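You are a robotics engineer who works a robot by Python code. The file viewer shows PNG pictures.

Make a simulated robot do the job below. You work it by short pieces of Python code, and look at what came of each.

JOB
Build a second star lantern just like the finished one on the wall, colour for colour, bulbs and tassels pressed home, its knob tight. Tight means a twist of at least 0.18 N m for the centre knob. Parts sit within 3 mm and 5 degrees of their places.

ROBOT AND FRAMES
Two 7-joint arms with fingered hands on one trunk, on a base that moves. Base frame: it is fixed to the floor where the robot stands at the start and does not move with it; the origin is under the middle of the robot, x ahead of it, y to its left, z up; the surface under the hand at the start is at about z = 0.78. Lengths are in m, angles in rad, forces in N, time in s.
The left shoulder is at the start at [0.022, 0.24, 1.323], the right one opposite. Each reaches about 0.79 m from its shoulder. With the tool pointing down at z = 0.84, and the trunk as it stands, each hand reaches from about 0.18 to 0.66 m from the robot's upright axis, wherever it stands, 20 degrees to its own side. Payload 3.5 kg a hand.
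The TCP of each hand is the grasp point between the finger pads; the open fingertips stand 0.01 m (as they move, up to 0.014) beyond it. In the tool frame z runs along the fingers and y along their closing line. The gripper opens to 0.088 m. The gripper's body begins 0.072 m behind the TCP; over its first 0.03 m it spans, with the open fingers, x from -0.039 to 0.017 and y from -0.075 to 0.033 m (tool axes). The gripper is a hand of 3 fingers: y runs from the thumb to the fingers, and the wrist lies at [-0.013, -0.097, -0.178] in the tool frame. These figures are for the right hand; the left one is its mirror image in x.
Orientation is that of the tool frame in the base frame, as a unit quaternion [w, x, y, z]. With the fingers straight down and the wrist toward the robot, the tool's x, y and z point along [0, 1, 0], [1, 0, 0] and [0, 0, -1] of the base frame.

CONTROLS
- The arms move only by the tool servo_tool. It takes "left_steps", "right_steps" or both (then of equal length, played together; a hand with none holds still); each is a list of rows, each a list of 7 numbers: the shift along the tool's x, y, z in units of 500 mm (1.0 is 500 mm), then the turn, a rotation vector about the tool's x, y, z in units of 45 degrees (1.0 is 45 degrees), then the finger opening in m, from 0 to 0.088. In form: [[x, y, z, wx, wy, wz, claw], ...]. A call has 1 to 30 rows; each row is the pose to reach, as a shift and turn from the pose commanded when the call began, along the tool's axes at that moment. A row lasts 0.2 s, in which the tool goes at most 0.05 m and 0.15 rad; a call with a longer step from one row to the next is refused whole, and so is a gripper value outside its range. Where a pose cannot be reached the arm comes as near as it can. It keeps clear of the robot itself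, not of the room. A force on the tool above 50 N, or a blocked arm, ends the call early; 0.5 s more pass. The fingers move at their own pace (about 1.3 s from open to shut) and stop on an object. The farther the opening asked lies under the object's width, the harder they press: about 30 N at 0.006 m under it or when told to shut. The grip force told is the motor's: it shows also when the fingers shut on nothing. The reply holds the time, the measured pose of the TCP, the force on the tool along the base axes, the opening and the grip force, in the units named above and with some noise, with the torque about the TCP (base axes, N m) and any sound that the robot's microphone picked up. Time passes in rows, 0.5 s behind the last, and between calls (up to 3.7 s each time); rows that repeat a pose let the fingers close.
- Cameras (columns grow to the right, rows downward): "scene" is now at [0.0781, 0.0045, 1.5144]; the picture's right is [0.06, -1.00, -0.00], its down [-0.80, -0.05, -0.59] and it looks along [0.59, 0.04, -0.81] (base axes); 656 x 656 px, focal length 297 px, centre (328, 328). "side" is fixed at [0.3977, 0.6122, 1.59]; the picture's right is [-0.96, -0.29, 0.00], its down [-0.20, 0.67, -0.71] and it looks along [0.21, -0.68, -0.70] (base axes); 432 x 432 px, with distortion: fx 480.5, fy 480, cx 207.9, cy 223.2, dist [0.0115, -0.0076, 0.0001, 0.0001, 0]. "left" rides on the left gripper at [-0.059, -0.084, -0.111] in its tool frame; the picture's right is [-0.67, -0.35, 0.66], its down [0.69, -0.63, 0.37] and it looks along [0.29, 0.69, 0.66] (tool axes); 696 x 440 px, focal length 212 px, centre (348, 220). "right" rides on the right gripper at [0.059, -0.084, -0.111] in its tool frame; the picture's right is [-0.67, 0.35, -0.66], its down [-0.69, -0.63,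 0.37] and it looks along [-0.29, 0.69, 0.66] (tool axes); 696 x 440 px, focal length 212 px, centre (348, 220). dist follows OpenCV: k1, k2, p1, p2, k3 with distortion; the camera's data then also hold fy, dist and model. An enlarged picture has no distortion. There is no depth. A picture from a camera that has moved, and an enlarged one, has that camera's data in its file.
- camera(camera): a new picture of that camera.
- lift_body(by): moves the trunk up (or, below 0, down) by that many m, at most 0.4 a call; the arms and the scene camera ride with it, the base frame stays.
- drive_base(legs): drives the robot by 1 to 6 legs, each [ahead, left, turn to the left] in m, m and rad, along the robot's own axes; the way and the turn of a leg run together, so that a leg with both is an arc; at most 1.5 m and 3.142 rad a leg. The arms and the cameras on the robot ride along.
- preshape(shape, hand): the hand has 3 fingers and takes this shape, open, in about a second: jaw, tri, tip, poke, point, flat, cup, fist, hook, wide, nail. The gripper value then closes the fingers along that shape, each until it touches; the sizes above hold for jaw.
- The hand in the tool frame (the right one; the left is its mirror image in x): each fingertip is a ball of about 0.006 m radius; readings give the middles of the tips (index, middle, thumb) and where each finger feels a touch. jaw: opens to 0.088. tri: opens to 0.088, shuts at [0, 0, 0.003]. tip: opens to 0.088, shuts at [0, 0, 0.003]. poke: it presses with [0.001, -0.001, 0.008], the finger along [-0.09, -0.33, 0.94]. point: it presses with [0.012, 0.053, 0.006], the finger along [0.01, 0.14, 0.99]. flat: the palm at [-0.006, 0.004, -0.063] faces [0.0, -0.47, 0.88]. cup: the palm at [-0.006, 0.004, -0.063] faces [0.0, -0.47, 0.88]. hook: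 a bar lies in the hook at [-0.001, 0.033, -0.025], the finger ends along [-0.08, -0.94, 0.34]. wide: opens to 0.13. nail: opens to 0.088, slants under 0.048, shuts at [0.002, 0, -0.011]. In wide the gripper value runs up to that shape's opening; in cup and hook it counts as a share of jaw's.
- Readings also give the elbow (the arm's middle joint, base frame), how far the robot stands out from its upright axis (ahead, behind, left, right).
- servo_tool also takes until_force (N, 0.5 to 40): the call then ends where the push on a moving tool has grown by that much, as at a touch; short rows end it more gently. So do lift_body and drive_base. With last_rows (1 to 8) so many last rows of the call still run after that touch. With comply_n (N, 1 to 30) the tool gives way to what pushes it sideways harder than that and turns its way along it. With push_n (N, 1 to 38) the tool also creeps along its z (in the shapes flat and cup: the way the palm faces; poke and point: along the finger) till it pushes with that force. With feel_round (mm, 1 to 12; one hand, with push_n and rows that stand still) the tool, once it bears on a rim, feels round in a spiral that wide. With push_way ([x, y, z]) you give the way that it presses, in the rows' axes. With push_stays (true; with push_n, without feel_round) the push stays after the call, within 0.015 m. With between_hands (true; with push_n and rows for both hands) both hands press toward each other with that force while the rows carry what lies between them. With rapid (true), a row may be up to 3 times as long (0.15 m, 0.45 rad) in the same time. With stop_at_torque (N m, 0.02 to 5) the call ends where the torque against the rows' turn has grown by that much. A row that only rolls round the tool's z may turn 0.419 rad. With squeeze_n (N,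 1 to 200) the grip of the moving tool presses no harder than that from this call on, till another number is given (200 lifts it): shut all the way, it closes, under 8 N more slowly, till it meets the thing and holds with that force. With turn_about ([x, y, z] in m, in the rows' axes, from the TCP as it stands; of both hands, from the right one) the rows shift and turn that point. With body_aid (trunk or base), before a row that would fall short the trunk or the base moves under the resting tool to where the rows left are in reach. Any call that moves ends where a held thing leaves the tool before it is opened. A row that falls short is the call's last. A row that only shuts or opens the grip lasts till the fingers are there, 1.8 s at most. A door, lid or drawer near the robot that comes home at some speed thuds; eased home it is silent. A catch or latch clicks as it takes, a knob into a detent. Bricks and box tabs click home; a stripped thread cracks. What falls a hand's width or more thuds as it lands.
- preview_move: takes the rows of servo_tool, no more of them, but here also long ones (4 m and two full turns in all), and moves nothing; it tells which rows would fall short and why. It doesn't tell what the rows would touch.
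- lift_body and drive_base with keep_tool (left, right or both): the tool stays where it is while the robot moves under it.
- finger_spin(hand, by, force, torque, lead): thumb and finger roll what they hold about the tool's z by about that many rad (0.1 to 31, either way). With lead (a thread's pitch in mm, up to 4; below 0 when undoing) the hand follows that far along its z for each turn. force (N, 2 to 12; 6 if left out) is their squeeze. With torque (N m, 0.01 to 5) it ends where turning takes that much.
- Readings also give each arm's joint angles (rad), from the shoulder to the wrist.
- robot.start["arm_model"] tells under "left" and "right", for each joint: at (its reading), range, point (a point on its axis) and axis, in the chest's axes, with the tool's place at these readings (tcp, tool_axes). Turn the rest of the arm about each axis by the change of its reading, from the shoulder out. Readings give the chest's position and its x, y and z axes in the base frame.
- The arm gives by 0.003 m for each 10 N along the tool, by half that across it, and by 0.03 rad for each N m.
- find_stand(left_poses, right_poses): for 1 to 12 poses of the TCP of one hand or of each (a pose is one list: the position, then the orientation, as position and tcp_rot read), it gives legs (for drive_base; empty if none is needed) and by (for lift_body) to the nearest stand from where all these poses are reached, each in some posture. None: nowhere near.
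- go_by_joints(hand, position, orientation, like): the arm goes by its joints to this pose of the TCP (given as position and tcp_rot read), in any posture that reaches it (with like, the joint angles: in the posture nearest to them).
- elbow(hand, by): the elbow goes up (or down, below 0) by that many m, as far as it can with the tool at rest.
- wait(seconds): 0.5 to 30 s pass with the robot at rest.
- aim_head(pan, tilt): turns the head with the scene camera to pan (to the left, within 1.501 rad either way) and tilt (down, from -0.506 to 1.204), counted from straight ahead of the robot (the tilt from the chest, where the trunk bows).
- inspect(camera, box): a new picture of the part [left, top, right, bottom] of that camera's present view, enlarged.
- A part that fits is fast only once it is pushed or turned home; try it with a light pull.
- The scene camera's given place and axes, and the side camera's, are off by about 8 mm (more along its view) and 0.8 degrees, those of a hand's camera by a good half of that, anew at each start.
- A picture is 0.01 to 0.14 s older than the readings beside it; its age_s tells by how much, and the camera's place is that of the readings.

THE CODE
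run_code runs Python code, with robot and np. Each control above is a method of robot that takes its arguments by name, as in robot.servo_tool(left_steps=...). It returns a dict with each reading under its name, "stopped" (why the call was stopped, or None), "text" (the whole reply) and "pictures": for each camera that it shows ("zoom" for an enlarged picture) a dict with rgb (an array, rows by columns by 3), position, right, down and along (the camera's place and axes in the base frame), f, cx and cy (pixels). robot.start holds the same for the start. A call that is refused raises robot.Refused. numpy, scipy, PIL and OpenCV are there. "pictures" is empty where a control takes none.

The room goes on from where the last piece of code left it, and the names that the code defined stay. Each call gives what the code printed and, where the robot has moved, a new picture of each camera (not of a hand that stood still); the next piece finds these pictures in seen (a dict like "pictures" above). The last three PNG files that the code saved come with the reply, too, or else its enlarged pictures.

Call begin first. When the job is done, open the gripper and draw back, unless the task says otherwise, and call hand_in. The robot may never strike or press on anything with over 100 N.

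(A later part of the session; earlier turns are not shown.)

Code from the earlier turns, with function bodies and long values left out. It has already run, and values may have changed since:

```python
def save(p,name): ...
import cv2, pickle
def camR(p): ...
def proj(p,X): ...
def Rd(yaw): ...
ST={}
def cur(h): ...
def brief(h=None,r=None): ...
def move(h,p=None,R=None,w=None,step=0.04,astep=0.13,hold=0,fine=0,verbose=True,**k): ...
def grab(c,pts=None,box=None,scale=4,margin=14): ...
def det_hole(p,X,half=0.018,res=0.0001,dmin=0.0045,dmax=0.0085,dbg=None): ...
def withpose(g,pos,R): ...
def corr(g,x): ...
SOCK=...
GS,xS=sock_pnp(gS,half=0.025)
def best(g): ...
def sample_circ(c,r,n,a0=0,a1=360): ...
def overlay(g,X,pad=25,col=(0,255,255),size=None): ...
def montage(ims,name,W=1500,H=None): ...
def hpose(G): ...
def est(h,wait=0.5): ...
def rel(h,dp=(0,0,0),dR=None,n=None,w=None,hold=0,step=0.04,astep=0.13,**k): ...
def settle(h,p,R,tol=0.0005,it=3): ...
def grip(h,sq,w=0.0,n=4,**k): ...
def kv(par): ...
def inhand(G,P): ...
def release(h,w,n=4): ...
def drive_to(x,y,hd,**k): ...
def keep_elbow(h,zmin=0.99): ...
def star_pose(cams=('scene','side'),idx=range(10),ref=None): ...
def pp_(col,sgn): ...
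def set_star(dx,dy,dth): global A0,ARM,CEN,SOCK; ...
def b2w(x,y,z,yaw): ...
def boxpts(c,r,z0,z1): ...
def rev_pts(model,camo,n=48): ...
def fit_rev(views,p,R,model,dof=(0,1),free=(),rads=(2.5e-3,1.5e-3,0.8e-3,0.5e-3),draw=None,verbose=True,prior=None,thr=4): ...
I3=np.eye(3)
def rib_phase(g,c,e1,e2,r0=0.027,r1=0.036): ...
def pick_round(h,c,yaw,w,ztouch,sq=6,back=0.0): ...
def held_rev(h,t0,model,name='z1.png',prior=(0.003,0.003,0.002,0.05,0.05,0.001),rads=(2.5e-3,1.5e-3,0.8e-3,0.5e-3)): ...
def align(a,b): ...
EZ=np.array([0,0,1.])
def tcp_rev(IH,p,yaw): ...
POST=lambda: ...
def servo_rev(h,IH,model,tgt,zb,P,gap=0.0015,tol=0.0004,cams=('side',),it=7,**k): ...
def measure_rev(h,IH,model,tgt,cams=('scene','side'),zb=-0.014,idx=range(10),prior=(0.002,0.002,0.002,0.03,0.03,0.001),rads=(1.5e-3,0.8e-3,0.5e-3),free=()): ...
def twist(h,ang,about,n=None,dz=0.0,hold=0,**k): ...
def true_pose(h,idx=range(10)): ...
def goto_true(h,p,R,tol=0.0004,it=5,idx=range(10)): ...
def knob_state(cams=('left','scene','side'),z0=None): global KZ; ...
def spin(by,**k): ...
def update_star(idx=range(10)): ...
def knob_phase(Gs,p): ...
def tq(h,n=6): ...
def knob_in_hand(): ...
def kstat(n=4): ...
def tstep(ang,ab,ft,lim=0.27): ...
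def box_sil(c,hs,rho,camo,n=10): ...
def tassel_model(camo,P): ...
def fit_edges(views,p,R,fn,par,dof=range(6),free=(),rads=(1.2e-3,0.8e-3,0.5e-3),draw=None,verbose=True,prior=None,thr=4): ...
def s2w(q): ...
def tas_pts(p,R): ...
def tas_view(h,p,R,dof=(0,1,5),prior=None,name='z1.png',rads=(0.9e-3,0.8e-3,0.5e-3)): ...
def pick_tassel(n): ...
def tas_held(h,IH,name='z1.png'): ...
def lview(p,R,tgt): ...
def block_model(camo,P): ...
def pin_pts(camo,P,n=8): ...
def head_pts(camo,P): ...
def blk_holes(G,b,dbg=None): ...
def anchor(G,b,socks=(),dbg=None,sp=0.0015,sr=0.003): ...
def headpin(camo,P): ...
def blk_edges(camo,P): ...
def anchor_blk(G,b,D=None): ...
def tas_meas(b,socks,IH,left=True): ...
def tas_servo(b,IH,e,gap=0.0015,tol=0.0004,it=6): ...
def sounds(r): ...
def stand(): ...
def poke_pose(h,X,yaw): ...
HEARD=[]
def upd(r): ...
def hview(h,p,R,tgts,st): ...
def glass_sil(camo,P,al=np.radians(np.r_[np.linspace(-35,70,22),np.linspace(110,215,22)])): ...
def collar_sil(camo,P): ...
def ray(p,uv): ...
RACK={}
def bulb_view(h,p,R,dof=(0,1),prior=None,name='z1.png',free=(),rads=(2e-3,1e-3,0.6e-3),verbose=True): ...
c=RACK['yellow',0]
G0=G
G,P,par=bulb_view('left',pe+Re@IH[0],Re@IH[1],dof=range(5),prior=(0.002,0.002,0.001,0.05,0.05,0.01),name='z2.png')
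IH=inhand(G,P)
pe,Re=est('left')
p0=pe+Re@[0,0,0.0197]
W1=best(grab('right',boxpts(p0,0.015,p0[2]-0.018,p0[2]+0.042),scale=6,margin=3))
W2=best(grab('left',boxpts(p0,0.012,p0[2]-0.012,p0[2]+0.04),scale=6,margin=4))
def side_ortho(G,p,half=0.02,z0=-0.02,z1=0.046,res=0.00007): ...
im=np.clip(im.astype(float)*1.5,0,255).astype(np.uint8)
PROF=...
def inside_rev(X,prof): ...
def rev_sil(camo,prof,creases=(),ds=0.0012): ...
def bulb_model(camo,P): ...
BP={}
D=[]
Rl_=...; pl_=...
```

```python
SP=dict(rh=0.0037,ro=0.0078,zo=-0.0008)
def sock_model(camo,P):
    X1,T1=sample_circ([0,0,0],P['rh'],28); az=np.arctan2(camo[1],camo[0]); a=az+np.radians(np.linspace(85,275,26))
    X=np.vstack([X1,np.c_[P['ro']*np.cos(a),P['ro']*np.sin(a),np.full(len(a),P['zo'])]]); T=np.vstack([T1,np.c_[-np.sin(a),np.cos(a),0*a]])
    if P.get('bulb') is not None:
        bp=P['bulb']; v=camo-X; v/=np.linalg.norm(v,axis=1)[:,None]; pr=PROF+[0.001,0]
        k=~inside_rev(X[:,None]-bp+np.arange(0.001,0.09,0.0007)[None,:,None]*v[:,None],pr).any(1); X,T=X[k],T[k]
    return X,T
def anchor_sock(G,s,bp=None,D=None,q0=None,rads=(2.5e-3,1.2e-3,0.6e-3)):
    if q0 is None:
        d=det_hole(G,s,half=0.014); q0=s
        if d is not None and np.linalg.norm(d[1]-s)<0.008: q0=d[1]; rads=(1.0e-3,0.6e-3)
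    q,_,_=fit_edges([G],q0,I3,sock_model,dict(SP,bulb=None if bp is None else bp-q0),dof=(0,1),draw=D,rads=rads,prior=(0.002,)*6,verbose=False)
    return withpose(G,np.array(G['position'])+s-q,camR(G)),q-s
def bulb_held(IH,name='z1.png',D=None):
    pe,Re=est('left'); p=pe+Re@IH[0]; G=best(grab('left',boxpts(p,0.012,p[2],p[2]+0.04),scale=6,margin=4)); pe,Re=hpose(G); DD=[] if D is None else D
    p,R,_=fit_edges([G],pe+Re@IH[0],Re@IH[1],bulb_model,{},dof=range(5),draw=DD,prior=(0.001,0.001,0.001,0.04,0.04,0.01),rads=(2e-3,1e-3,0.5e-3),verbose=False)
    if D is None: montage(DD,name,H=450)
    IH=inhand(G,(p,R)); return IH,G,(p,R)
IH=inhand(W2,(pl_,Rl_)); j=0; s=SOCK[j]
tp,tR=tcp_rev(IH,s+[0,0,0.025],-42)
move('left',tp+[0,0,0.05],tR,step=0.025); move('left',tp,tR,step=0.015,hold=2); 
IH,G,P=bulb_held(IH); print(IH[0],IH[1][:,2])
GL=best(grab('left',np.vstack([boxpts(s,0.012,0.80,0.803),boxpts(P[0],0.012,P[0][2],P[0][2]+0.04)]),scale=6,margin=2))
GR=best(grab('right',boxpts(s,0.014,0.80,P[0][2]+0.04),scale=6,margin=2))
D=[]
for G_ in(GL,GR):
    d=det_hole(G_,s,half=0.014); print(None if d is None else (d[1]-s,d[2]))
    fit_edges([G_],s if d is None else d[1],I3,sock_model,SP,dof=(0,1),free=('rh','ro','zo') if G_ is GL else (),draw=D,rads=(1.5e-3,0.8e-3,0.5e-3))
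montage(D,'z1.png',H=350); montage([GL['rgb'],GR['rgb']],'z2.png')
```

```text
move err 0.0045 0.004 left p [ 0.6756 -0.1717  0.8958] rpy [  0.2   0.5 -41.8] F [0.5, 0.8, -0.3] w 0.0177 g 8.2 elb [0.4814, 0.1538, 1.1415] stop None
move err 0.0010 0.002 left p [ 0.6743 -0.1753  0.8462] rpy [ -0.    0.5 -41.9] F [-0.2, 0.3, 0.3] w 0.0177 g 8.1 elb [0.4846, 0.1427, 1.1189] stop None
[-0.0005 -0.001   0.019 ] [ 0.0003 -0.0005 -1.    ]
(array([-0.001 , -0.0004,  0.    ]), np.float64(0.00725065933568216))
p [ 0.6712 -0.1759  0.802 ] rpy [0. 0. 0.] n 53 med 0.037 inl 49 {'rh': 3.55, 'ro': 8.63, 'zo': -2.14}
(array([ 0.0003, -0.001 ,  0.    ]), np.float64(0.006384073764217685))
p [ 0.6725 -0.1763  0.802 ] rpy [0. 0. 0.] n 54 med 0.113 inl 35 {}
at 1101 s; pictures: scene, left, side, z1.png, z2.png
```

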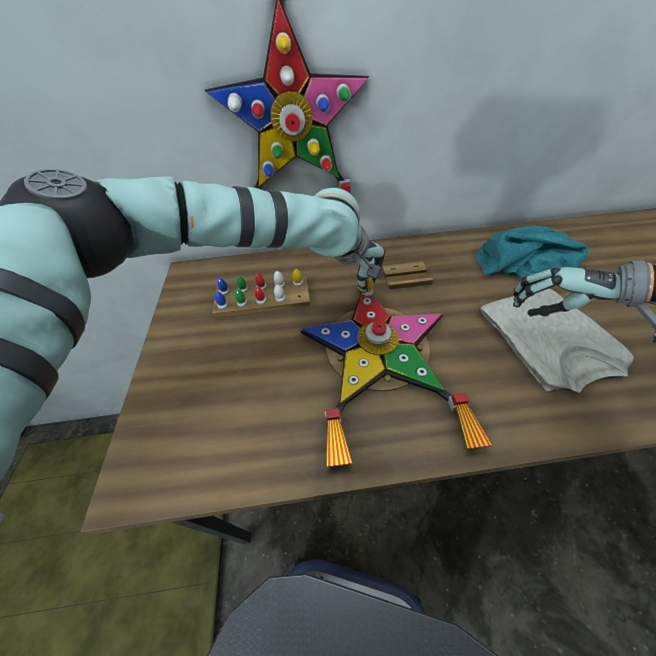

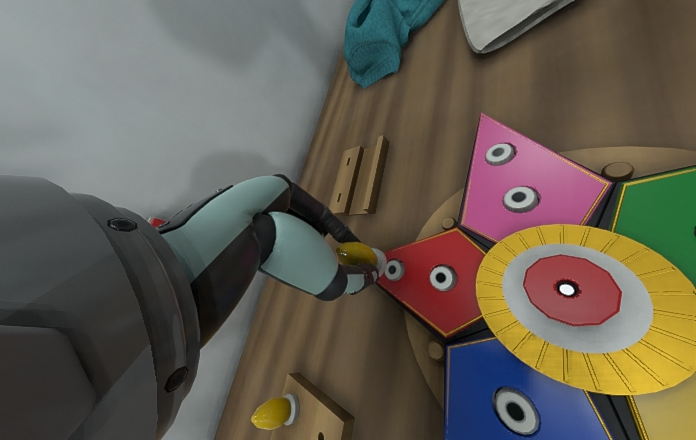

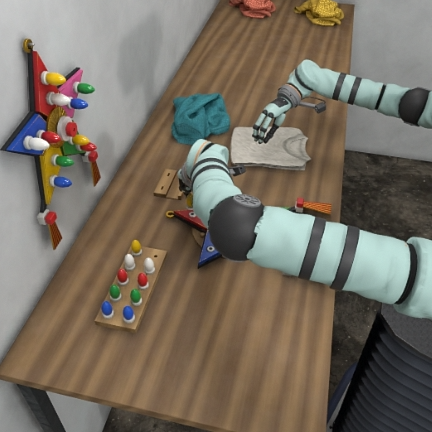

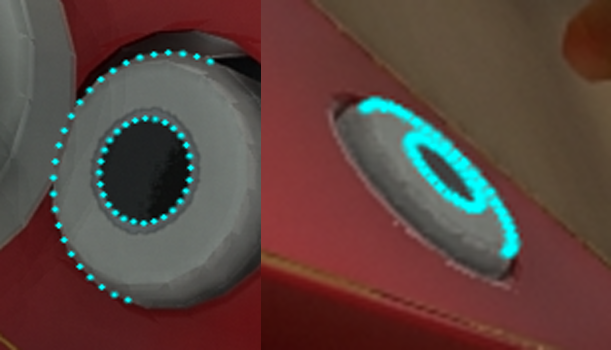

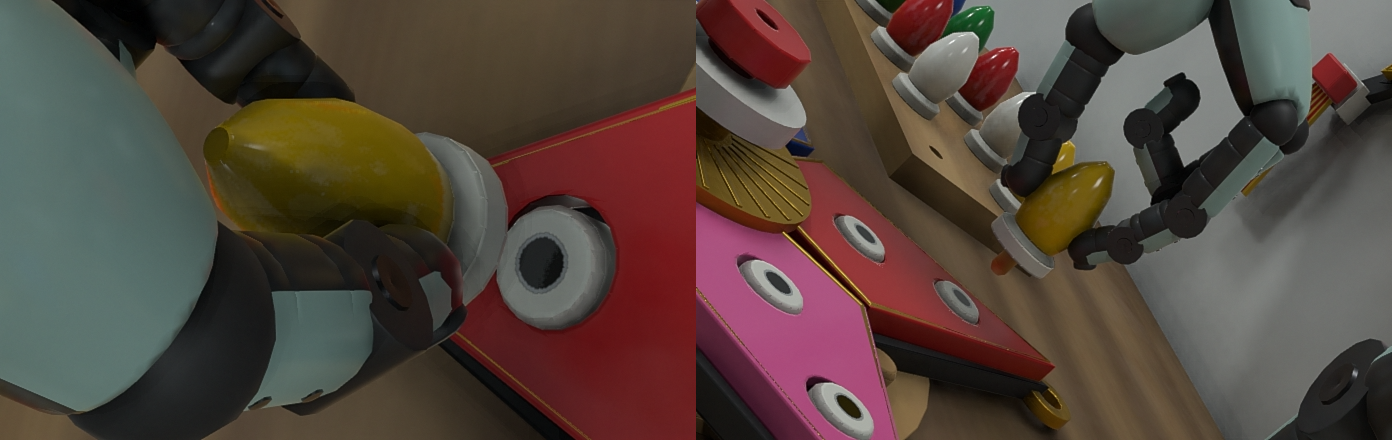

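```python
SP=dict(rh=0.00355,ro=0.0085,zo=-0.0019)
def bulb_meas(j,IH,qR=None,useR=True,zmin=-1):
    s=SOCK[j]; upd(robot.wait(seconds=0.5)); pe,Re=est('left',0); p=pe+Re@IH[0]; D=[]
    GL=best(grab('left',np.vstack([boxpts(s,0.010,0.80,0.803),boxpts(p,0.012,p[2],p[2]+0.04)]),scale=6,margin=1)); pe,Re=hpose(GL)
    p,R,_=fit_edges([GL],pe+Re@IH[0],Re@IH[1],bulb_model,dict(zmin=0),dof=range(5),prior=(0.001,0.001,0.0007,0.03,0.03,0.01),rads=(1.5e-3,0.8e-3,0.5e-3),verbose=False)
    IH=inhand(GL,(p,R))
    if p[2]-s[2]<0.008: GLa,qL=GL,np.zeros(3)
    else: GLa,qL=anchor_sock(GL,s,bp=p if p[2]-s[2]<0.022 else None,D=D,q0=None if p[2]-s[2]>0.017 else s)
    p=p-qL; eL=p+R@[0,0,-0.01]-s; vs=[GLa]
    if useR:
        GR=best(grab('right',boxpts(s,0.014,0.80,p[2]+0.04),scale=6,margin=1))
        if qR is None: GRa,qR=anchor_sock(GR,s,D=D)
        else: GRa=withpose(GR,np.array(GR['position'])-qR,camR(GR))
        vs.append(GRa)
    p,R,_=fit_edges(vs,p,R,bulb_model,dict(zmin=max(-1,s[2]-p[2]+0.0005)),dof=range(5),prior=(0.001,0.001,0.001,0.02,0.02,0.01),rads=(1.2e-3,0.8e-3,0.5e-3),draw=D,verbose=False)
    montage(D,'z1.png',H=360); e=p+R@[0,0,-0.01]-s
    print('  pin off',(e*1000).round(2),'left only',(eL*1000).round(2),'tilt',np.degrees(R[:2,2]).round(2),'qL',(qL*1000).round(1),'qR',None if qR is None else (qR*1000).round(1),'IH',(IH[0]*1000).round(1))
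    return IH,(p,R),e,qR
def bulb_to(Pm,tgt,gain=1.0,level=True,**k):
    """bring the pin tip to tgt, axis upright"""
    pe,Re=cur('left'); tip=Pm[0]+Pm[1]@[0,0,-0.01]; dR=align(Pm[1][:,2],EZ) if level else I3
    d=np.array(tgt)-tip; d[:2]*=gain
    return rel('left',d+dR@(pe-tip)-(pe-tip),dR if level else None,**k)
IH,Pm,e,qR=bulb_meas(j,IH)
bulb_to(Pm,s+[0,0,0.0025],step=0.005)
IH,Pm,e,qR=bulb_meas(j,IH,qR)
```

```text
pin off [ 2.02  1.02 13.43] left only [ 1.39  1.16 15.07] tilt [ 1.47 -0.65] qL [-1.  -0.5  0. ] qR [ 0.4 -0.8  0. ] IH [-0.3 -1.1 18.8]
Traceback (most recent call last):
  File "code147", line 13, in anchor_sock
    q,_,_=fit_edges([G],q0,I3,sock_model,dict(SP,bulb=None if bp is None else bp-q0),dof=(0,1),draw=D,rads=rads,prior=(0.002,)*6,verbose=False)
          ~~~~~~~~~^^^^^^^^^^^^^^^^^^^^^^^^^^^^^^^^^^^^^^^^^^^^^^^^^^^^^^^^^^^^^^^^^^^^^^^^^^^^^^^^^^^^^^^^^^^^^^^^^^^^^^^^^^^^^^^^^^^^^^^^^^^^
  File "code93", line 29, in fit_edges
    uv,n,ok=edge_meas(g,X@R.T+p,T@R.T,max(2.5,round(rad*sc)),thr=thr); M.append((g,co,uv,n,ok,sc,X))
            ~~~~~~~~~^^^^^^^^^^^^^^^^^^^^^^^^^^^^^^^^^^^^^^^^^^^^^^^^
  File "code25", line 30, in edge_meas
    s,pr=profile(g,uv,n,rad); gr=np.linalg.norm(pr[:,2:]-pr[:,:-2],axis=2)
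         ~~~~~~~^^^^^^^^^^^^
  File "code25", line 15, in profile
    return s,cv2.remap(im,P[...,0],P[...,1],cv2.INTER_LINEAR,borderMode=cv2.BORDER_REPLICATE)
             ~~~~~~~~~^^^^^^^^^^^^^^^^^^^^^^^^^^^^^^^^^^^^^^^^^^^^^^^^^^^^^^^^^^^^^^^^^^^^^^^
cv2.error: OpenCV(4.12.0) /io/opencv/modules/imgproc/src/imgwarp.cpp:1703: error: (-215:Assertion failed) !_map1.empty() in function 'remap'
at 1103 s; pictures: scene, left, side, z1.png
```

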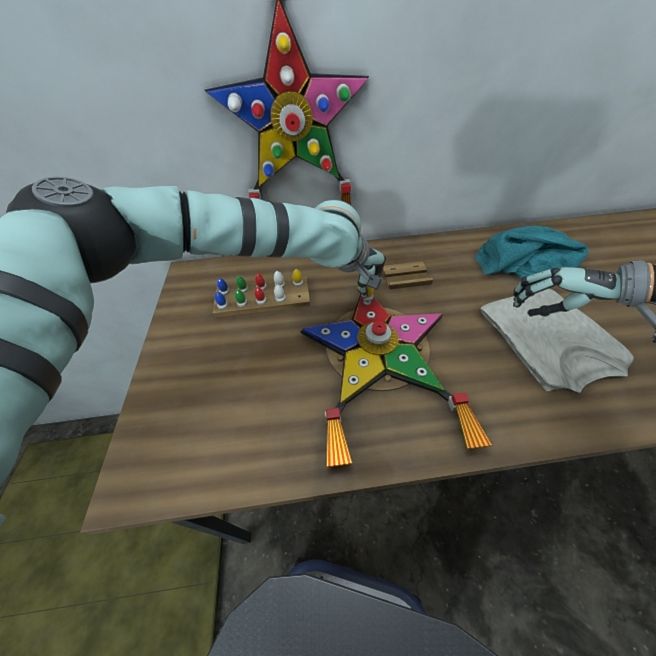

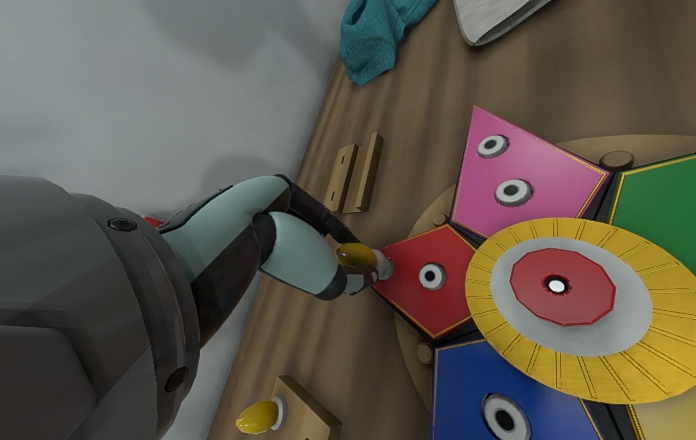

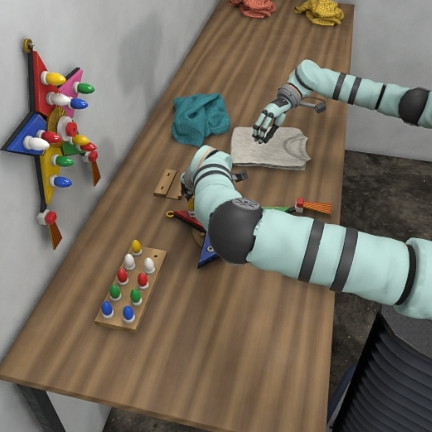

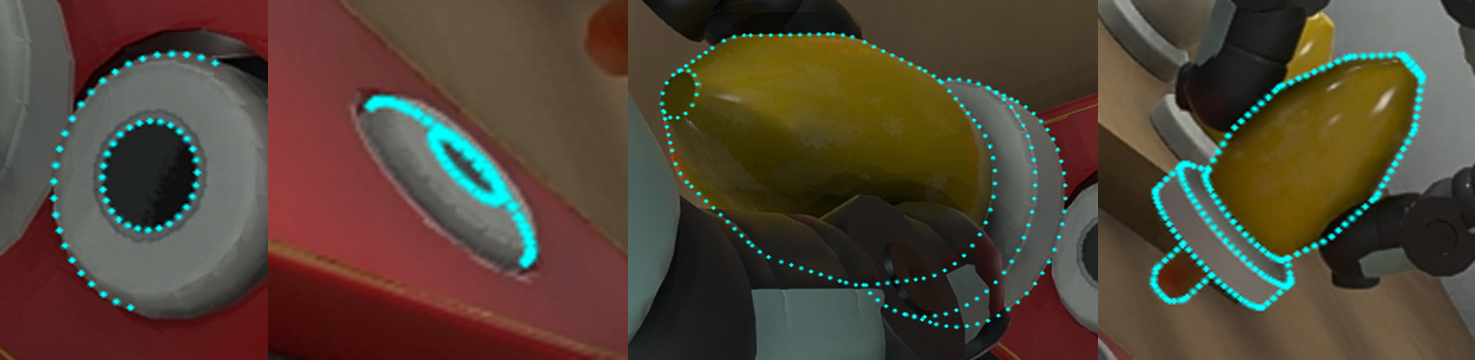

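```python
def sock_model(camo,P): return sample_circ([0,0,0],P['rh'],32)
def anchor_sock(G,s,D=None):
    d=det_hole(G,s,half=0.014); q0=s; rads=(2e-3,1.2e-3,0.6e-3); found=d is not None and np.linalg.norm(d[1]-s)<0.008
    if found: q0=d[1]; rads=(0.8e-3,0.5e-3)
    q,_,_=fit_edges([G],q0,I3,sock_model,SP,dof=(0,1),draw=D,rads=rads,prior=(0.002,)*6,verbose=False)
    if not found: print('  (hole found by edges only)',G['cam'])
    return q-s
def shifted(G,q): return withpose(G,np.array(G['position'])-q,camR(G))
def bulb_meas(j,IH,qL=None,qR=None,useR=True):
    s=SOCK[j]; pe,Re=est('left'); p=pe+Re@IH[0]; D=[]
    GL=best(grab('left',np.vstack([boxpts(s,0.010,0.80,0.803),boxpts(p,0.012,p[2],p[2]+0.04)]),scale=6,margin=1)); pe,Re=hpose(GL)
    p,R,_=fit_edges([GL],pe+Re@IH[0],Re@IH[1],bulb_model,dict(zmin=0),dof=range(5),prior=(0.001,0.001,0.0007,0.03,0.03,0.01),rads=(1.5e-3,0.8e-3,0.5e-3),verbose=False)
    IH=inhand(GL,(p,R))
    if qL is None: qL=anchor_sock(GL,s,D)
    p=p-qL; eL=p+R@[0,0,-0.01]-s; vs=[shifted(GL,qL)]
    if useR:
        GR=best(grab('right',boxpts(s,0.014,0.80,p[2]+0.04),scale=6,margin=1))
        if qR is None: qR=anchor_sock(GR,s,D)
        vs.append(shifted(GR,qR))
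    p,R,_=fit_edges(vs,p,R,bulb_model,dict(zmin=s[2]-p[2]+0.0005),dof=range(5),prior=(0.001,0.001,0.001,0.02,0.02,0.01),rads=(1.5e-3,0.8e-3,0.5e-3),draw=D,verbose=False)
    if useR: D.append(overlay(vs[1],np.array([s-[0,0,0.004],p+[0,0,0.012]]),pad=50)); 
    montage(D,'z1.png',H=360); e=p+R@[0,0,-0.01]-s
    print('  pin off',(e*1000).round(2),'left only',(eL*1000).round(2),'tilt',np.degrees(R[:2,2]).round(2),'qL',(qL*1000).round(1),'qR',None if qR is None else (qR*1000).round(1),'IH',(IH[0]*1000).round(1))
    return IH,(p,R),e,qL,qR
IH,Pm,e,qL,qR=bulb_meas(j,IH,qL=np.array([-0.001,-0.0005,0]))
```

```text
(hole found by edges only) right
  pin off [0.31 0.23 0.95] left only [-0.24  0.33  2.43] tilt [-0.19 -0.3 ] qL [-1.  -0.5  0. ] qR [ 0.2 -1.1  0. ] IH [ 0.  -1.3 19.1]
at 1103 s; pictures: scene, side, z1.png
```

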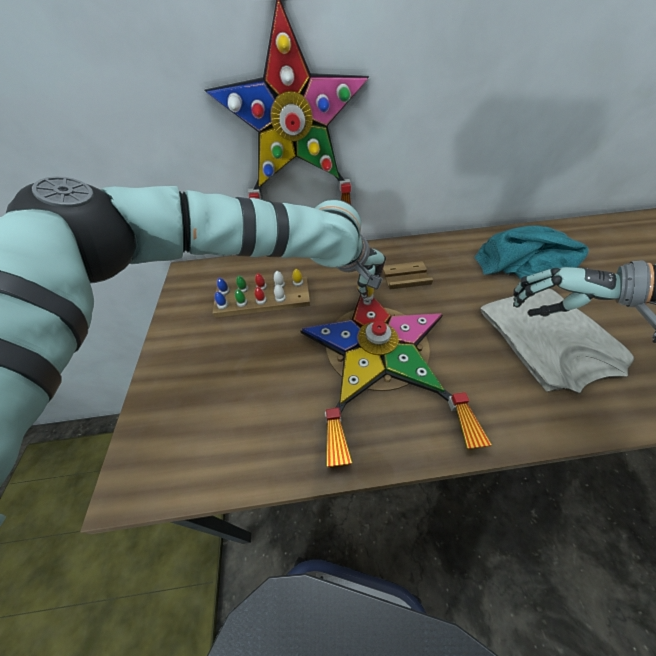

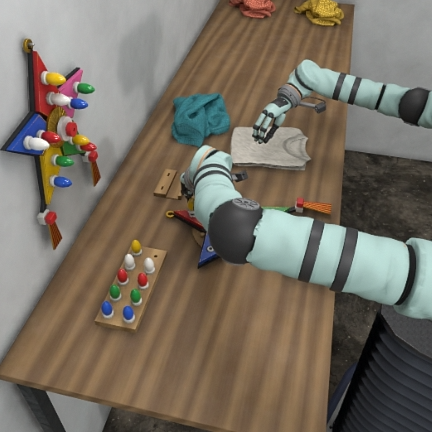

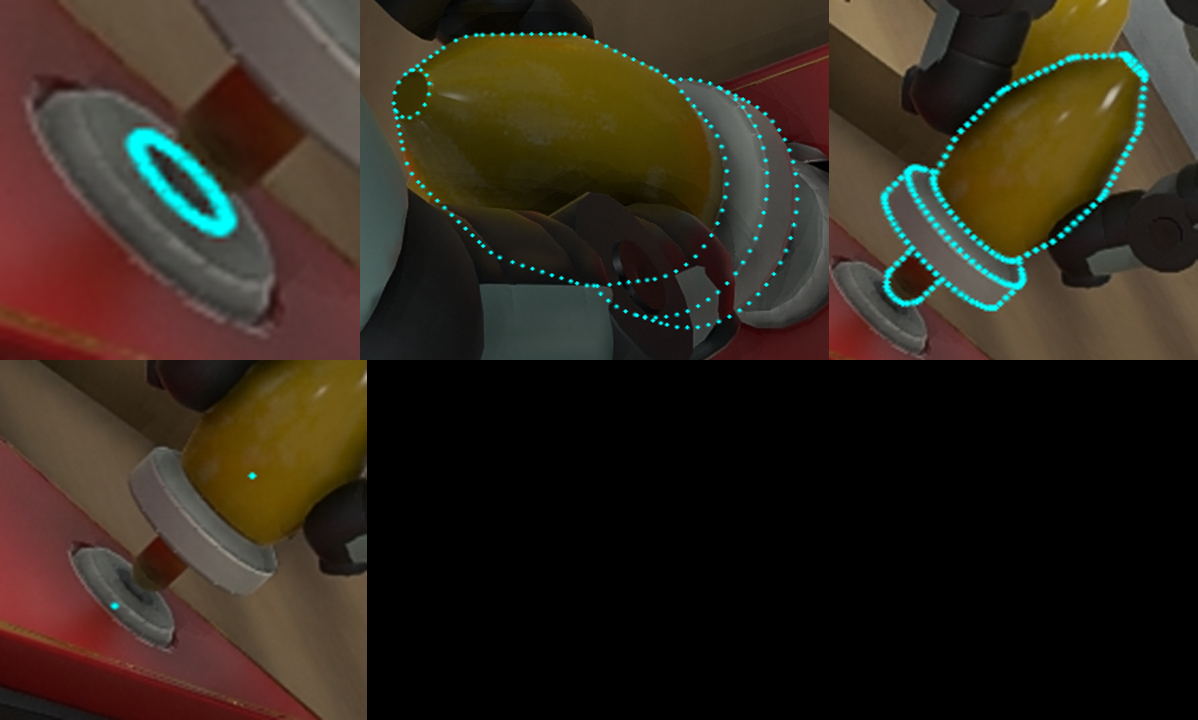

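```python
r=rel('left',[0,0,-0.007],n=10,until_force=3.0); brief('left'); print(tq('left',2)[1])
IH,Pm,e,qL,qR=bulb_meas(j,IH,qL,qR)
grip('left',14)
for i in range(3):
    r=rel('left',[0,0,-0.002],n=5,hold=1); F=tq('left',2)[1]; print(i,ST['left_position'],F,ST['left_touch'])
    IH,Pm,e,qL,qR=bulb_meas(j,IH,qL,qR)
    if F[2]>9 or np.linalg.norm(Pm[1][:2,2])>0.09: break
```

```text
left p [ 0.6713 -0.1784  0.829 ] rpy [  0.4  -0.8 -42.1] F [-0.8, 0.9, 1.4] w 0.0153 g 8.2 elb [0.4863, 0.1426, 1.1069] stop stopped in row 10 (left hand): the force on the tool changed by as much as was asked; the commanded pose now lies on the row's line, as far along as the tool got
[-0.615  0.745  1.63 ]
  pin off [ 0.78  1.47 -3.9 ] left only [ 0.16  1.69 -3.12] tilt [-2.92 -4.86] qL [-1.  -0.5  0. ] qR [ 0.2 -1.1  0. ] IH [ 1.8 -1.7 19. ]
grip 0.0153 14.1 [[0.0, 0.0125, 0.0036], [0.0074, -0.0021, -0.049], [-0.0002, -0.0153, 0.0012]] [-1.1, 0.4, 1.9] ['left_touch: [[0.0, 0.0086, 0.002], -, [-0.0001, -0.011, 0.0019]]', 'stops so far: 1']
0 [0.6704, -0.1786, 0.8276] [-0.18   0.045  2.64 ] [[0.0004, 0.009, 0.0028], None, [0.0004, -0.0107, 0.0021]]
  pin off [ 0.15  0.23 -3.89] left only [ 0.2   0.22 -4.15] tilt [-4.27 -4.3 ] qL [-1.  -0.5  0. ] qR [ 0.2 -1.1  0. ] IH [ 1.8 -1.  19.3]
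at 1111 s; pictures: scene, left, side, z1.png
```

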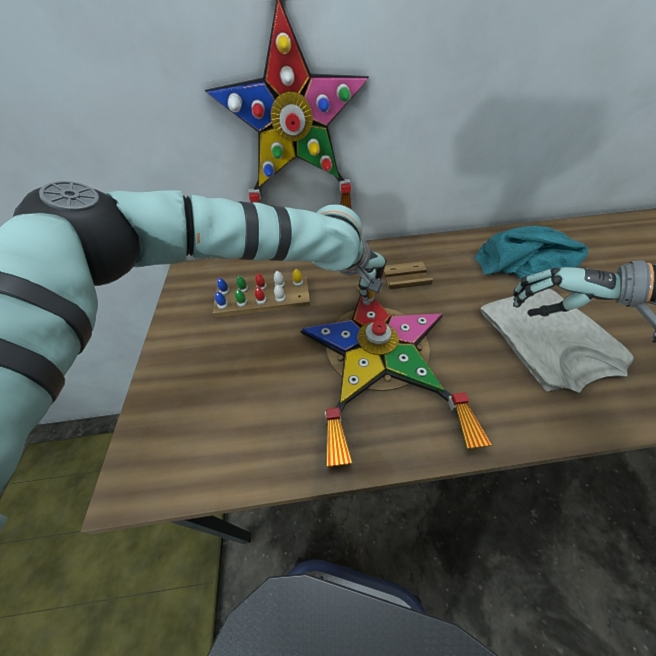

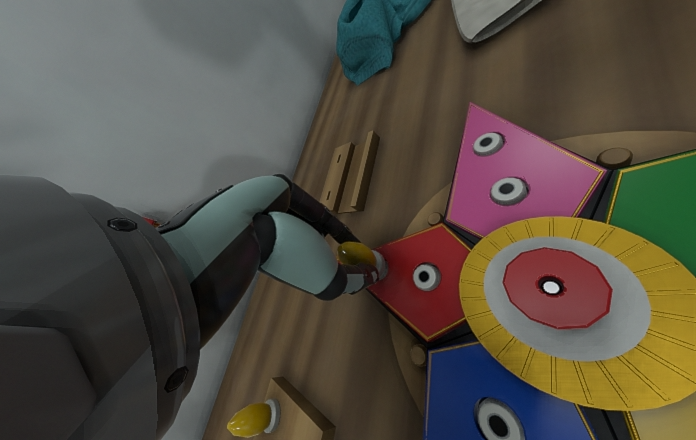

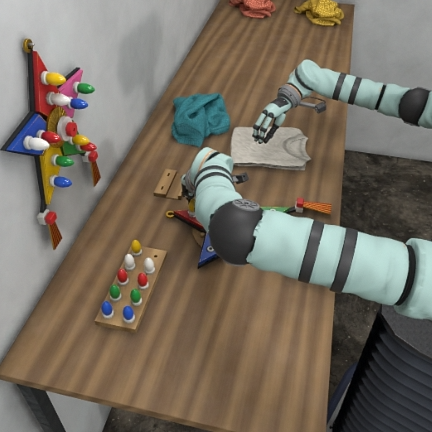

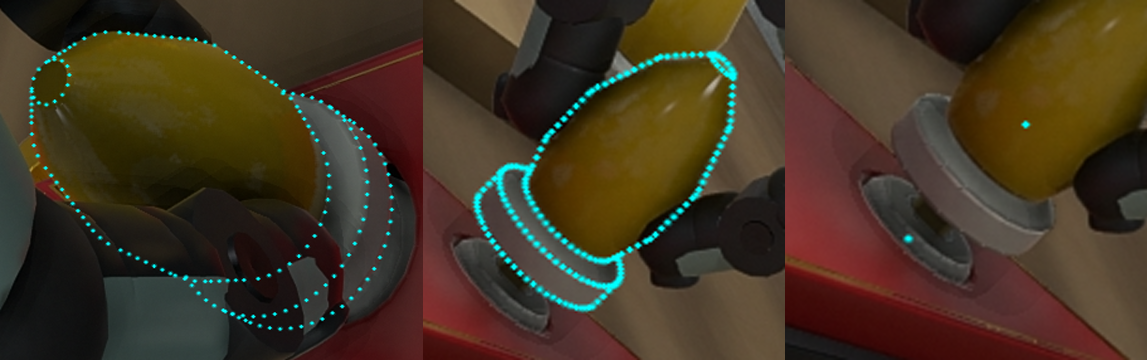

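```python
def pinch_err(Pm,j):
    return (Pm[0]+Pm[1]@[0,0,0.017]-SOCK[j])[:2]
d=pinch_err(Pm,j); print(d*1000)
r=rel('left',np.r_[-0.85*d,0.0003],n=3,hold=1); print(tq('left',1)[1])
IH,Pm,e,qL,qR=bulb_meas(j,IH,qL,qR); print(pinch_err(Pm,j)*1000)
for i in range(5):
    d=pinch_err(Pm,j); dz=-0.002 if np.linalg.norm(d)<0.0013 else 0
    r=rel('left',np.r_[-0.6*d,dz],n=5,hold=1); F=tq('left',2)[1]; print(i,ST['left_position'],F)
    IH,Pm,e,qL,qR=bulb_meas(j,IH,qL,qR); print(pinch_err(Pm,j)*1000)
    if F[2]>9 or np.linalg.norm(Pm[1][:2,2])>0.12: break
```

```text
[-1.8668 -1.8008]
[-0.53  0.14  1.55]
  pin off [ 0.59  0.73 -4.2 ] left only [ 0.33  0.79 -3.78] tilt [-1.54 -2.1 ] qL [-1.  -0.5  0. ] qR [ 0.2 -1.1  0. ] IH [ 0.6 -1.4 19.1]
[-0.1398 -0.2619]
0 [0.6727, -0.1775, 0.8276] [-1.95   1.3    4.485]
  pin off [ 0.79  0.95 -4.93] left only [ 0.88  0.85 -4.76] tilt [ 0.7  -1.93] qL [-1.  -0.5  0. ] qR [ 0.2 -1.1  0. ] IH [ 0.  -1.8 19. ]
[1.1191 0.0408]
1 [0.671, -0.1782, 0.8259] [-1.27   0.325  6.175]
  pin off [ 0.59  0.2  -5.62] left only [ 0.33  0.37 -5.57] tilt [-2.6  -2.57] qL [-1.  -0.5  0. ] qR [ 0.2 -1.1  0. ] IH [ 0.7 -1.7 18.1]
[-0.6341 -1.0121]
2 [0.6711, -0.1773, 0.8261] [-1.205  0.21   7.785]
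  pin off [ 0.57  0.43 -5.78] left only [-0.21  0.84 -4.92] tilt [-2.76 -2.36] qL [-1.  -0.5  0. ] qR [ 0.2 -1.1  0. ] IH [ 0.6 -1.9 17.4]
[-0.7268 -0.6807]
   >> ['heard: snap']
3 [0.671, -0.1772, 0.822] [-0.18  -0.985  5.915]
  pin off [-0.74  0.11 -9.29] left only [-0.92  0.21 -8.99] tilt [-1.32  0.53] qL [-1.  -0.5  0. ] qR [ 0.2 -1.1  0. ] IH [-0.4 -1.3 17.9]
[-1.3648  0.3623]
4 [0.6724, -0.1764, 0.8218] [-2.555  1.285  5.765]
  pin off [ 0.53  0.23 -9.66] left only [-0.06  0.4  -8.31] tilt [-0.02 -0.32] qL [-1.  -0.5  0. ] qR [ 0.2 -1.1  0. ] IH [-0.6 -2.1 17.6]
[0.516  0.0837]
at 1127 s; pictures: scene, left, side, z1.png
```

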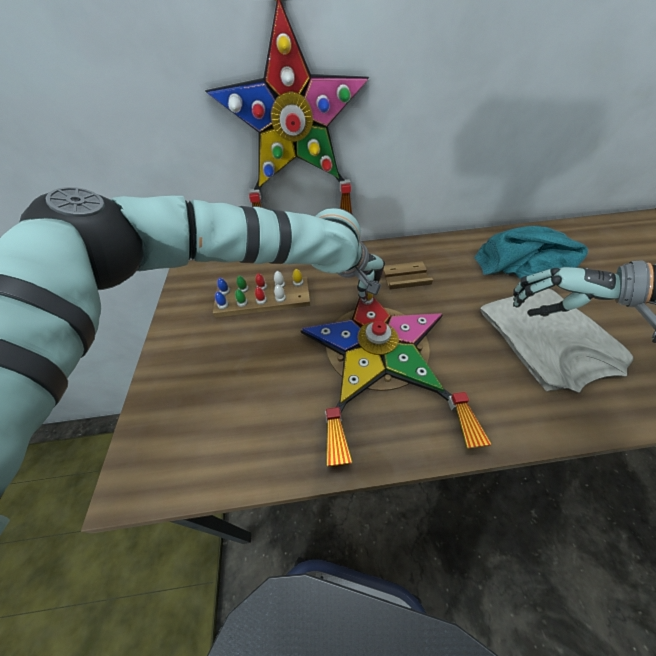

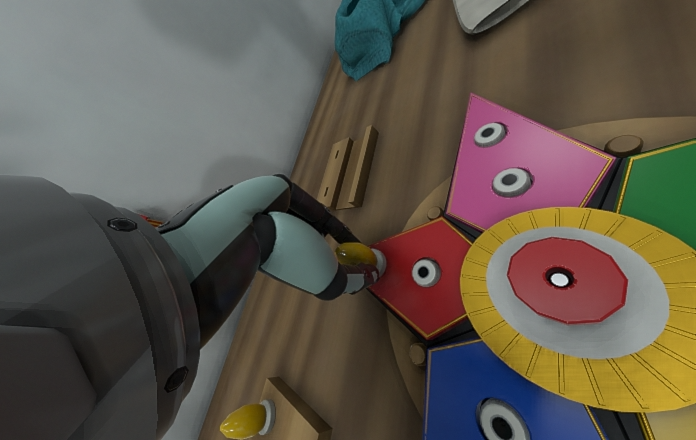

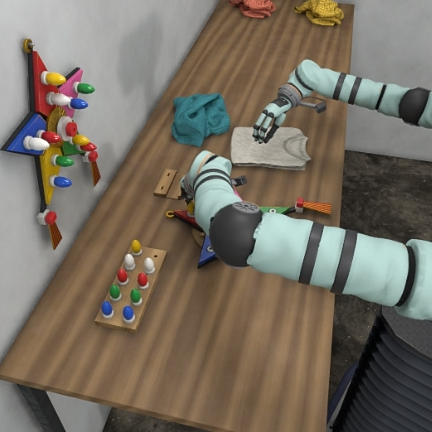

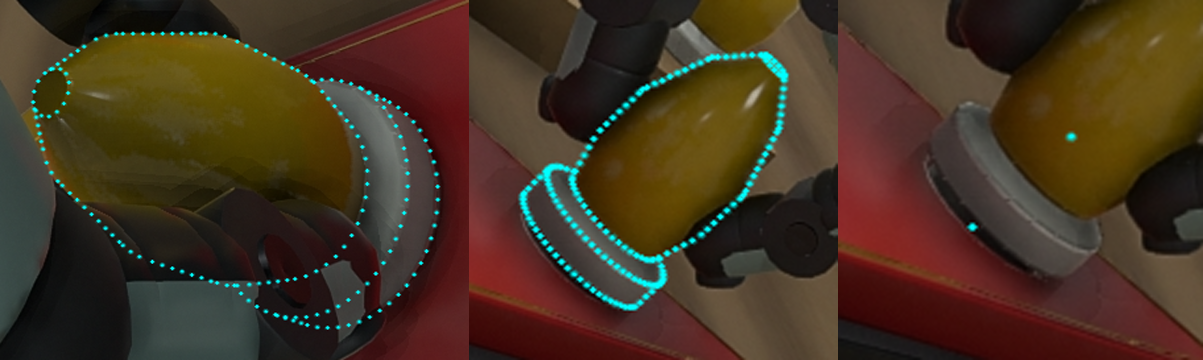

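```python
def finish_bulb(j,IH,qL,qR,useR=True,Fmax=9.0):
    for i in range(4):
        F=tq('left',1)[1]
        if F[2]>Fmax: break
        rel('left',[0,0,-0.001],n=3,hold=1)
    F=tq('left',1)[1]; print('pressed',F); IH,Pm,e,qL,qR=bulb_meas(j,IH,qL,qR,useR)
    rel('left',[0,0,0.00033*F[2]+0.0005],n=5,hold=1)
    for i in range(7):
        F=tq('left',2)[1]
        if F[2]<-1.2: break
        rel('left',[0,0,0.0006 if F[2]<1.5 else 0.001],n=2,hold=1)
    print('pulled',F); IH,Pm,e,qL,qR=bulb_meas(j,IH,qL,qR,useR)
    release('left',0.036); r=rel('left',[0,0,0.034],n=8,hold=1,until_force=3); brief('left'); return e
e=finish_bulb(j,IH,qL,qR)
def seated(j,useR=True):
    s=SOCK[j]; upd(robot.wait(seconds=0.5)); D=[]
    vs=[best(grab('left',boxpts(s,0.012,0.80,0.842),scale=6,margin=3))]
    p,R,_=fit_edges(vs,s,I3,bulb_model,dict(zmin=0),dof=range(5),prior=(0.002,0.002,0.001,0.03,0.03,0.01),rads=(2e-3,1e-3,0.5e-3),draw=D,verbose=False); print('seated L',((p-s)*1000).round(2),np.degrees(R[:2,2]).round(2))
    if useR:
        g=best(grab('right',boxpts(s,0.012,0.80,0.842),scale=6,margin=3))
        p,R,_=fit_edges([g],s,I3,bulb_model,dict(zmin=0),dof=range(5),prior=(0.001,0.001,0.001,0.03,0.03,0.01),rads=(2e-3,1e-3,0.5e-3),draw=D,verbose=False); print('seated R',((p-s)*1000).round(2),np.degrees(R[:2,2]).round(2)); D.append(g['rgb'])
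    montage(D,'z2.png',H=360)
seated(j); DONE={0:'yellow'}
```

```text
pressed [-1.25  0.39 10.03]
  pin off [  0.71   0.38 -10.58] left only [  0.69   0.48 -10.49] tilt [-0.24  0.15] qL [-1.  -0.5  0. ] qR [ 0.2 -1.1  0. ] IH [-0.3 -1.3 17.6]
pulled [-1.355  0.705 -1.63 ]
  pin off [-0.25  0.44 -9.47] left only [ 0.17  0.24 -9.  ] tilt [ 1.3  -0.66] qL [-1.  -0.5  0. ] qR [ 0.2 -1.1  0. ] IH [-0.6 -1.8 18.7]
open 0.036 [0.1, 0.2, 0.2]
left p [ 0.6718 -0.1751  0.855 ] rpy [  0.4  -0.8 -41.8] F [-0.1, -1.0, -0.1] w 0.036 g 0.0 elb [0.4856, 0.1534, 1.1181] stop None
seated L [-1.   -0.33 -0.16] [ 0.81 -0.17]
seated R [0.73 0.22 0.04] [ 0.91 -0.78]
at 1149 s; pictures: scene, left, side, z1.png, z2.png
```

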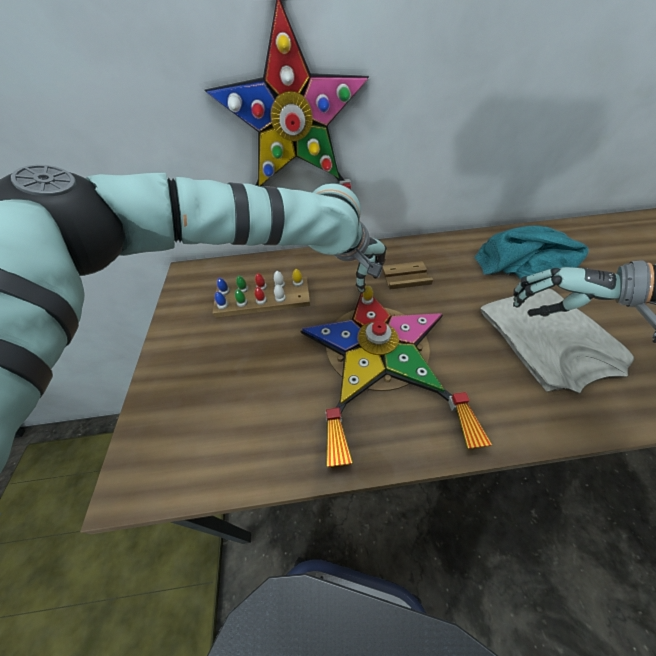

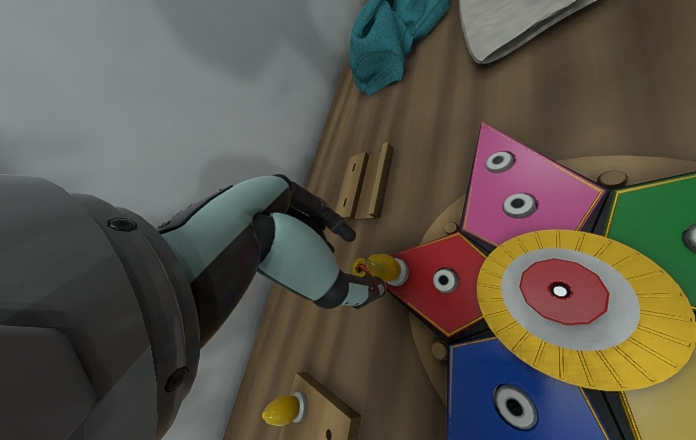

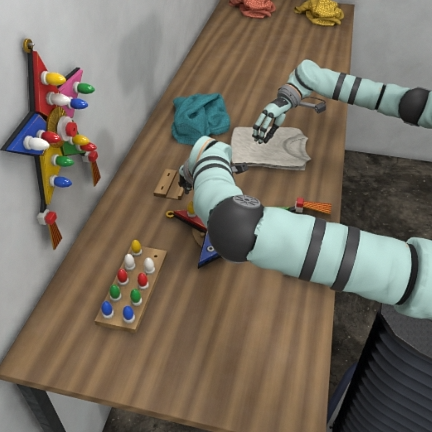

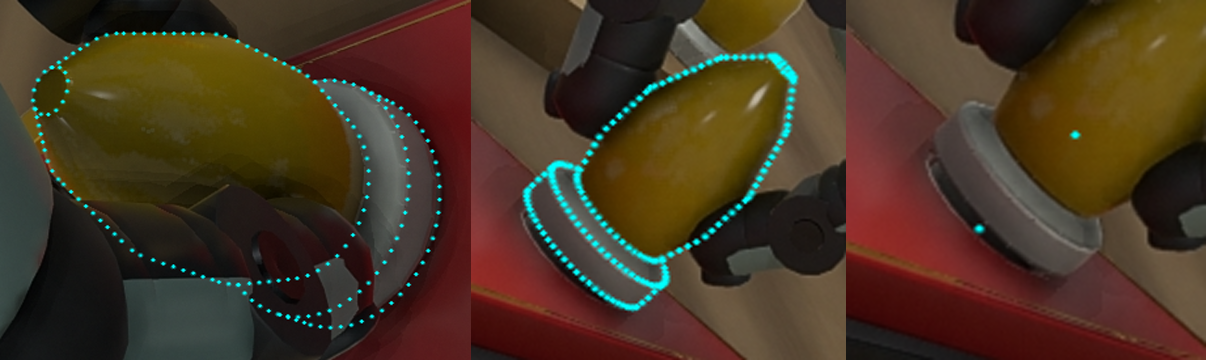

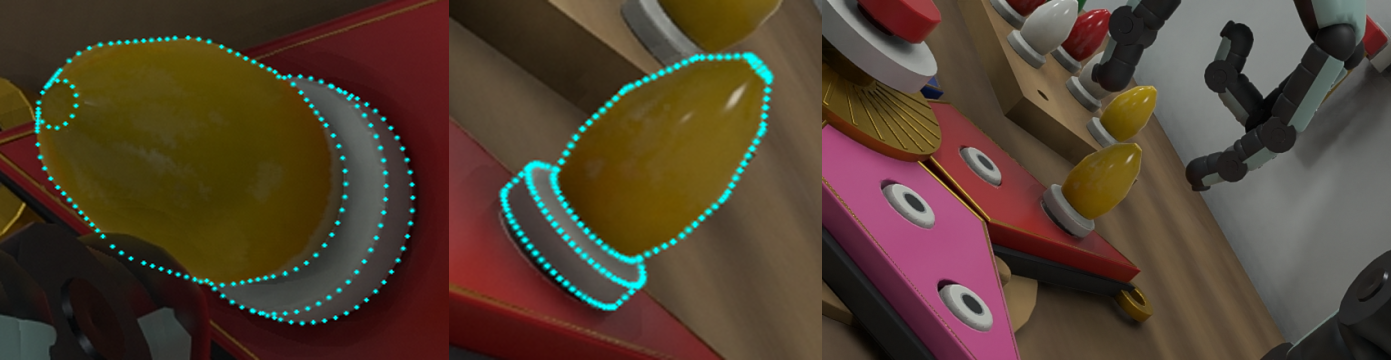

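```python
def pick_bulb(col,row,yaw=-42,sq=13):
    c=RACK[col,row].copy(); c[2]=0.7942; Rt=Rd(yaw); off=np.array([0,0,0.0205])+Rt@[0,0.0008,0]; gp=c+off
    pe,Re=cur('left')
    if pe[2]<0.885: rel('left',[0,0,0.895-pe[2]],step=0.02)
    move('left',[gp[0],gp[1],0.895],Rt,w=0.036,step=0.035,verbose=False); keep_elbow('left',1.02)
    move('left',gp+[0,0,0.035],Rt,step=0.02,verbose=False); settle('left',gp+[0,0,0.03],Rt,tol=0.001,it=2)
    r=rel('left',[0,0,-0.028],n=10,until_force=2.5)
    assert not r['stopped'], r['stopped']
    for i in range(5):
        upd(robot.wait(seconds=0.5)); G=best(grab('left',boxpts(c,0.012,c[2],c[2]+0.04),scale=6,margin=4)); D=[]
        p,R,_=fit_edges([G],c,I3,bulb_model,dict(zmin=0),dof=(0,1),rads=(2.5e-3,1.2e-3,0.6e-3),draw=D,verbose=False)
        e=p+off-hpose(G)[0]; et=Rt.T@e; print('  pick off (tool)',(et*1000).round(2))
        if abs(et[0])<0.0006 and abs(et[1])<0.001 and abs(et[2])<0.0015: break
        rel('left',0.7*e,n=2)
    assert abs(et[0])<0.0012
    grip('left',sq); IH=inhand(G,(p,R)); IH,G,P=bulb_held(IH,D=D)
    r=rel('left',[0,0,0.018],n=8,hold=2,until_force=5); assert not r['stopped'], r['stopped']
    IH,G,P=bulb_held(IH,D=D); montage(D,'z3.png',H=300); print('  held',(IH[0]*1000).round(1),np.degrees(IH[1][:2,2]).round(1),ST['left_width'])
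    assert P[0][2]>0.806
    rel('left',[0,0,0.9-cur('left')[0][2]],step=0.02); return IH
def approach_bulb(j,IH,yaw,useR=True):
    s=SOCK[j]; tp,tR=tcp_rev(IH,s+[0,0,0.027],yaw)
    move('left',[tp[0],tp[1],0.90],tR,step=0.025,verbose=False); keep_elbow('left',1.02); IH,G,P=bulb_held(IH); tp,tR=tcp_rev(IH,s+[0,0,0.027],yaw)
    move('left',tp,tR,step=0.012,hold=2,verbose=False)
    IH,Pm,e,qL,qR=bulb_meas(j,IH,useR=useR)
    assert np.linalg.norm(e[:2])<0.008
    bulb_to(Pm,s+[0,0,0.006],step=0.004)
    IH,Pm,e,qL,qR=bulb_meas(j,IH,qL,qR,useR)
    for i in range(5):
        d=e-[0,0,0.0015]
        if np.linalg.norm(d[:2])<0.0008 and abs(d[2])<0.0015: return IH,Pm,e,qL,qR
        g_=0.8 if np.linalg.norm(d[:2])>0.0012 else 0.6
        rel('left',[-g_*d[0],-g_*d[1],-d[2] if abs(d[2])>0.0006 else 0],n=3)
        IH,Pm,e,qL,qR=bulb_meas(j,IH,qL,qR,useR)
    assert np.linalg.norm(e[:2])<0.0013; return IH,Pm,e,qL,qR
def insert_bulb(j,IH,Pm,e,qL,qR,useR=True):
    n0=len(HEARD); d=pinch_err(Pm,j)
    r=rel('left',np.r_[-0.5*d,-e[2]-0.003],n=8,until_force=3.5); IH,Pm,e,qL,qR=bulb_meas(j,IH,qL,qR,useR)
    assert e[2]<-0.001
    for i in range(14):
        d=pinch_err(Pm,j); dz=-0.002 if np.linalg.norm(d)<0.0016 else -0.0003
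        r=rel('left',np.r_[-0.6*d,dz],n=5,hold=1); F=tq('left',1)[1]; print('  step',i,(d*1000).round(1),F)
        IH,Pm,e,qL,qR=bulb_meas(j,IH,qL,qR,useR)
        if len(HEARD)>n0: break
        assert F[2]<13 and np.linalg.norm(Pm[1][:2,2])<0.16
    assert len(HEARD)>n0
    return IH,Pm,e,qL,qR
def finish_bulb(j,IH,Pm,qL,qR,useR=True,Fmax=8.5):
    d=pinch_err(Pm,j); F=tq('left',1)[1]
    rel('left',np.r_[-0.5*d,0.00033*F[2]+0.0005],n=5,hold=1)
    for i in range(7):
        F=tq('left',2)[1]
        if F[2]<-1.0: break
        rel('left',[0,0,0.0006 if F[2]<1.5 else 0.001],n=2,hold=1)
    print('  pulled',F); IH,Pm,e,qL,qR=bulb_meas(j,IH,qL,qR,useR)
    rel('left',np.r_[-0.5*pinch_err(Pm,j),-0.003],n=6,hold=1)
    for i in range(5):
        F=tq('left',1)[1]
        if F[2]>Fmax: break
        rel('left',[0,0,-0.001],n=3,hold=1)
    print('  pressed',F); IH,Pm,e,qL,qR=bulb_meas(j,IH,qL,qR,useR)
    rel('left',[0,0,0.00028*F[2]],n=4,hold=1)
    release('left',0.036); r=rel('left',[0,0,0.034],n=8,hold=1,until_force=3); brief('left'); seated(j,useR)
j=1; IH=pick_bulb('white',0); st_=approach_bulb(j,IH,-42)
```

```text
settle left [-0.2 -0.7  1.3] 0.0037
  pick off (tool) [-1.64 -1.76  2.28]
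  pick off (tool) [ 0.61 -0.99  0.76]
  pick off (tool) [-0.53  0.3   0.02]
grip 0.017 12.9 [[-0.0004, 0.0119, 0.0027], [0.0076, -0.0036, -0.046], [0.0004, -0.015, 0.0018]] [0.0, 0.3, 0.2] ['left_touch: [[-0.0001, 0.0091, 0.0029], -, [-0.0005, -0.0109, 0.0025]]', 'stops so far: 1']
  held [-0.6 -1.6 18.9] [-0.8 -0.3] 0.017
  pin off [ 0.02 -0.5  14.58] left only [-0.4  -0.37 15.6 ] tilt [1.1  0.14] qL [-1.   0.3  0. ] qR [-0.1 -0.1  0. ] IH [-0.9 -1.6 19. ]
  pin off [-0.98 -1.32  5.6 ] left only [-1.21 -1.24  6.35] tilt [0.58 0.54] qL [-1.   0.3  0. ] qR [-0.1 -0.1  0. ] IH [-1.5 -1.3 19.2]
  pin off [-0.15  0.66  2.39] left only [0.44 0.4  1.61] tilt [-0.24 -0.07] qL [-1.   0.3  0. ] qR [-0.1 -0.1  0. ] IH [-0.9 -1.3 19.3]
at 1175 s; pictures: scene, left, side, z3.png, z1.png
```

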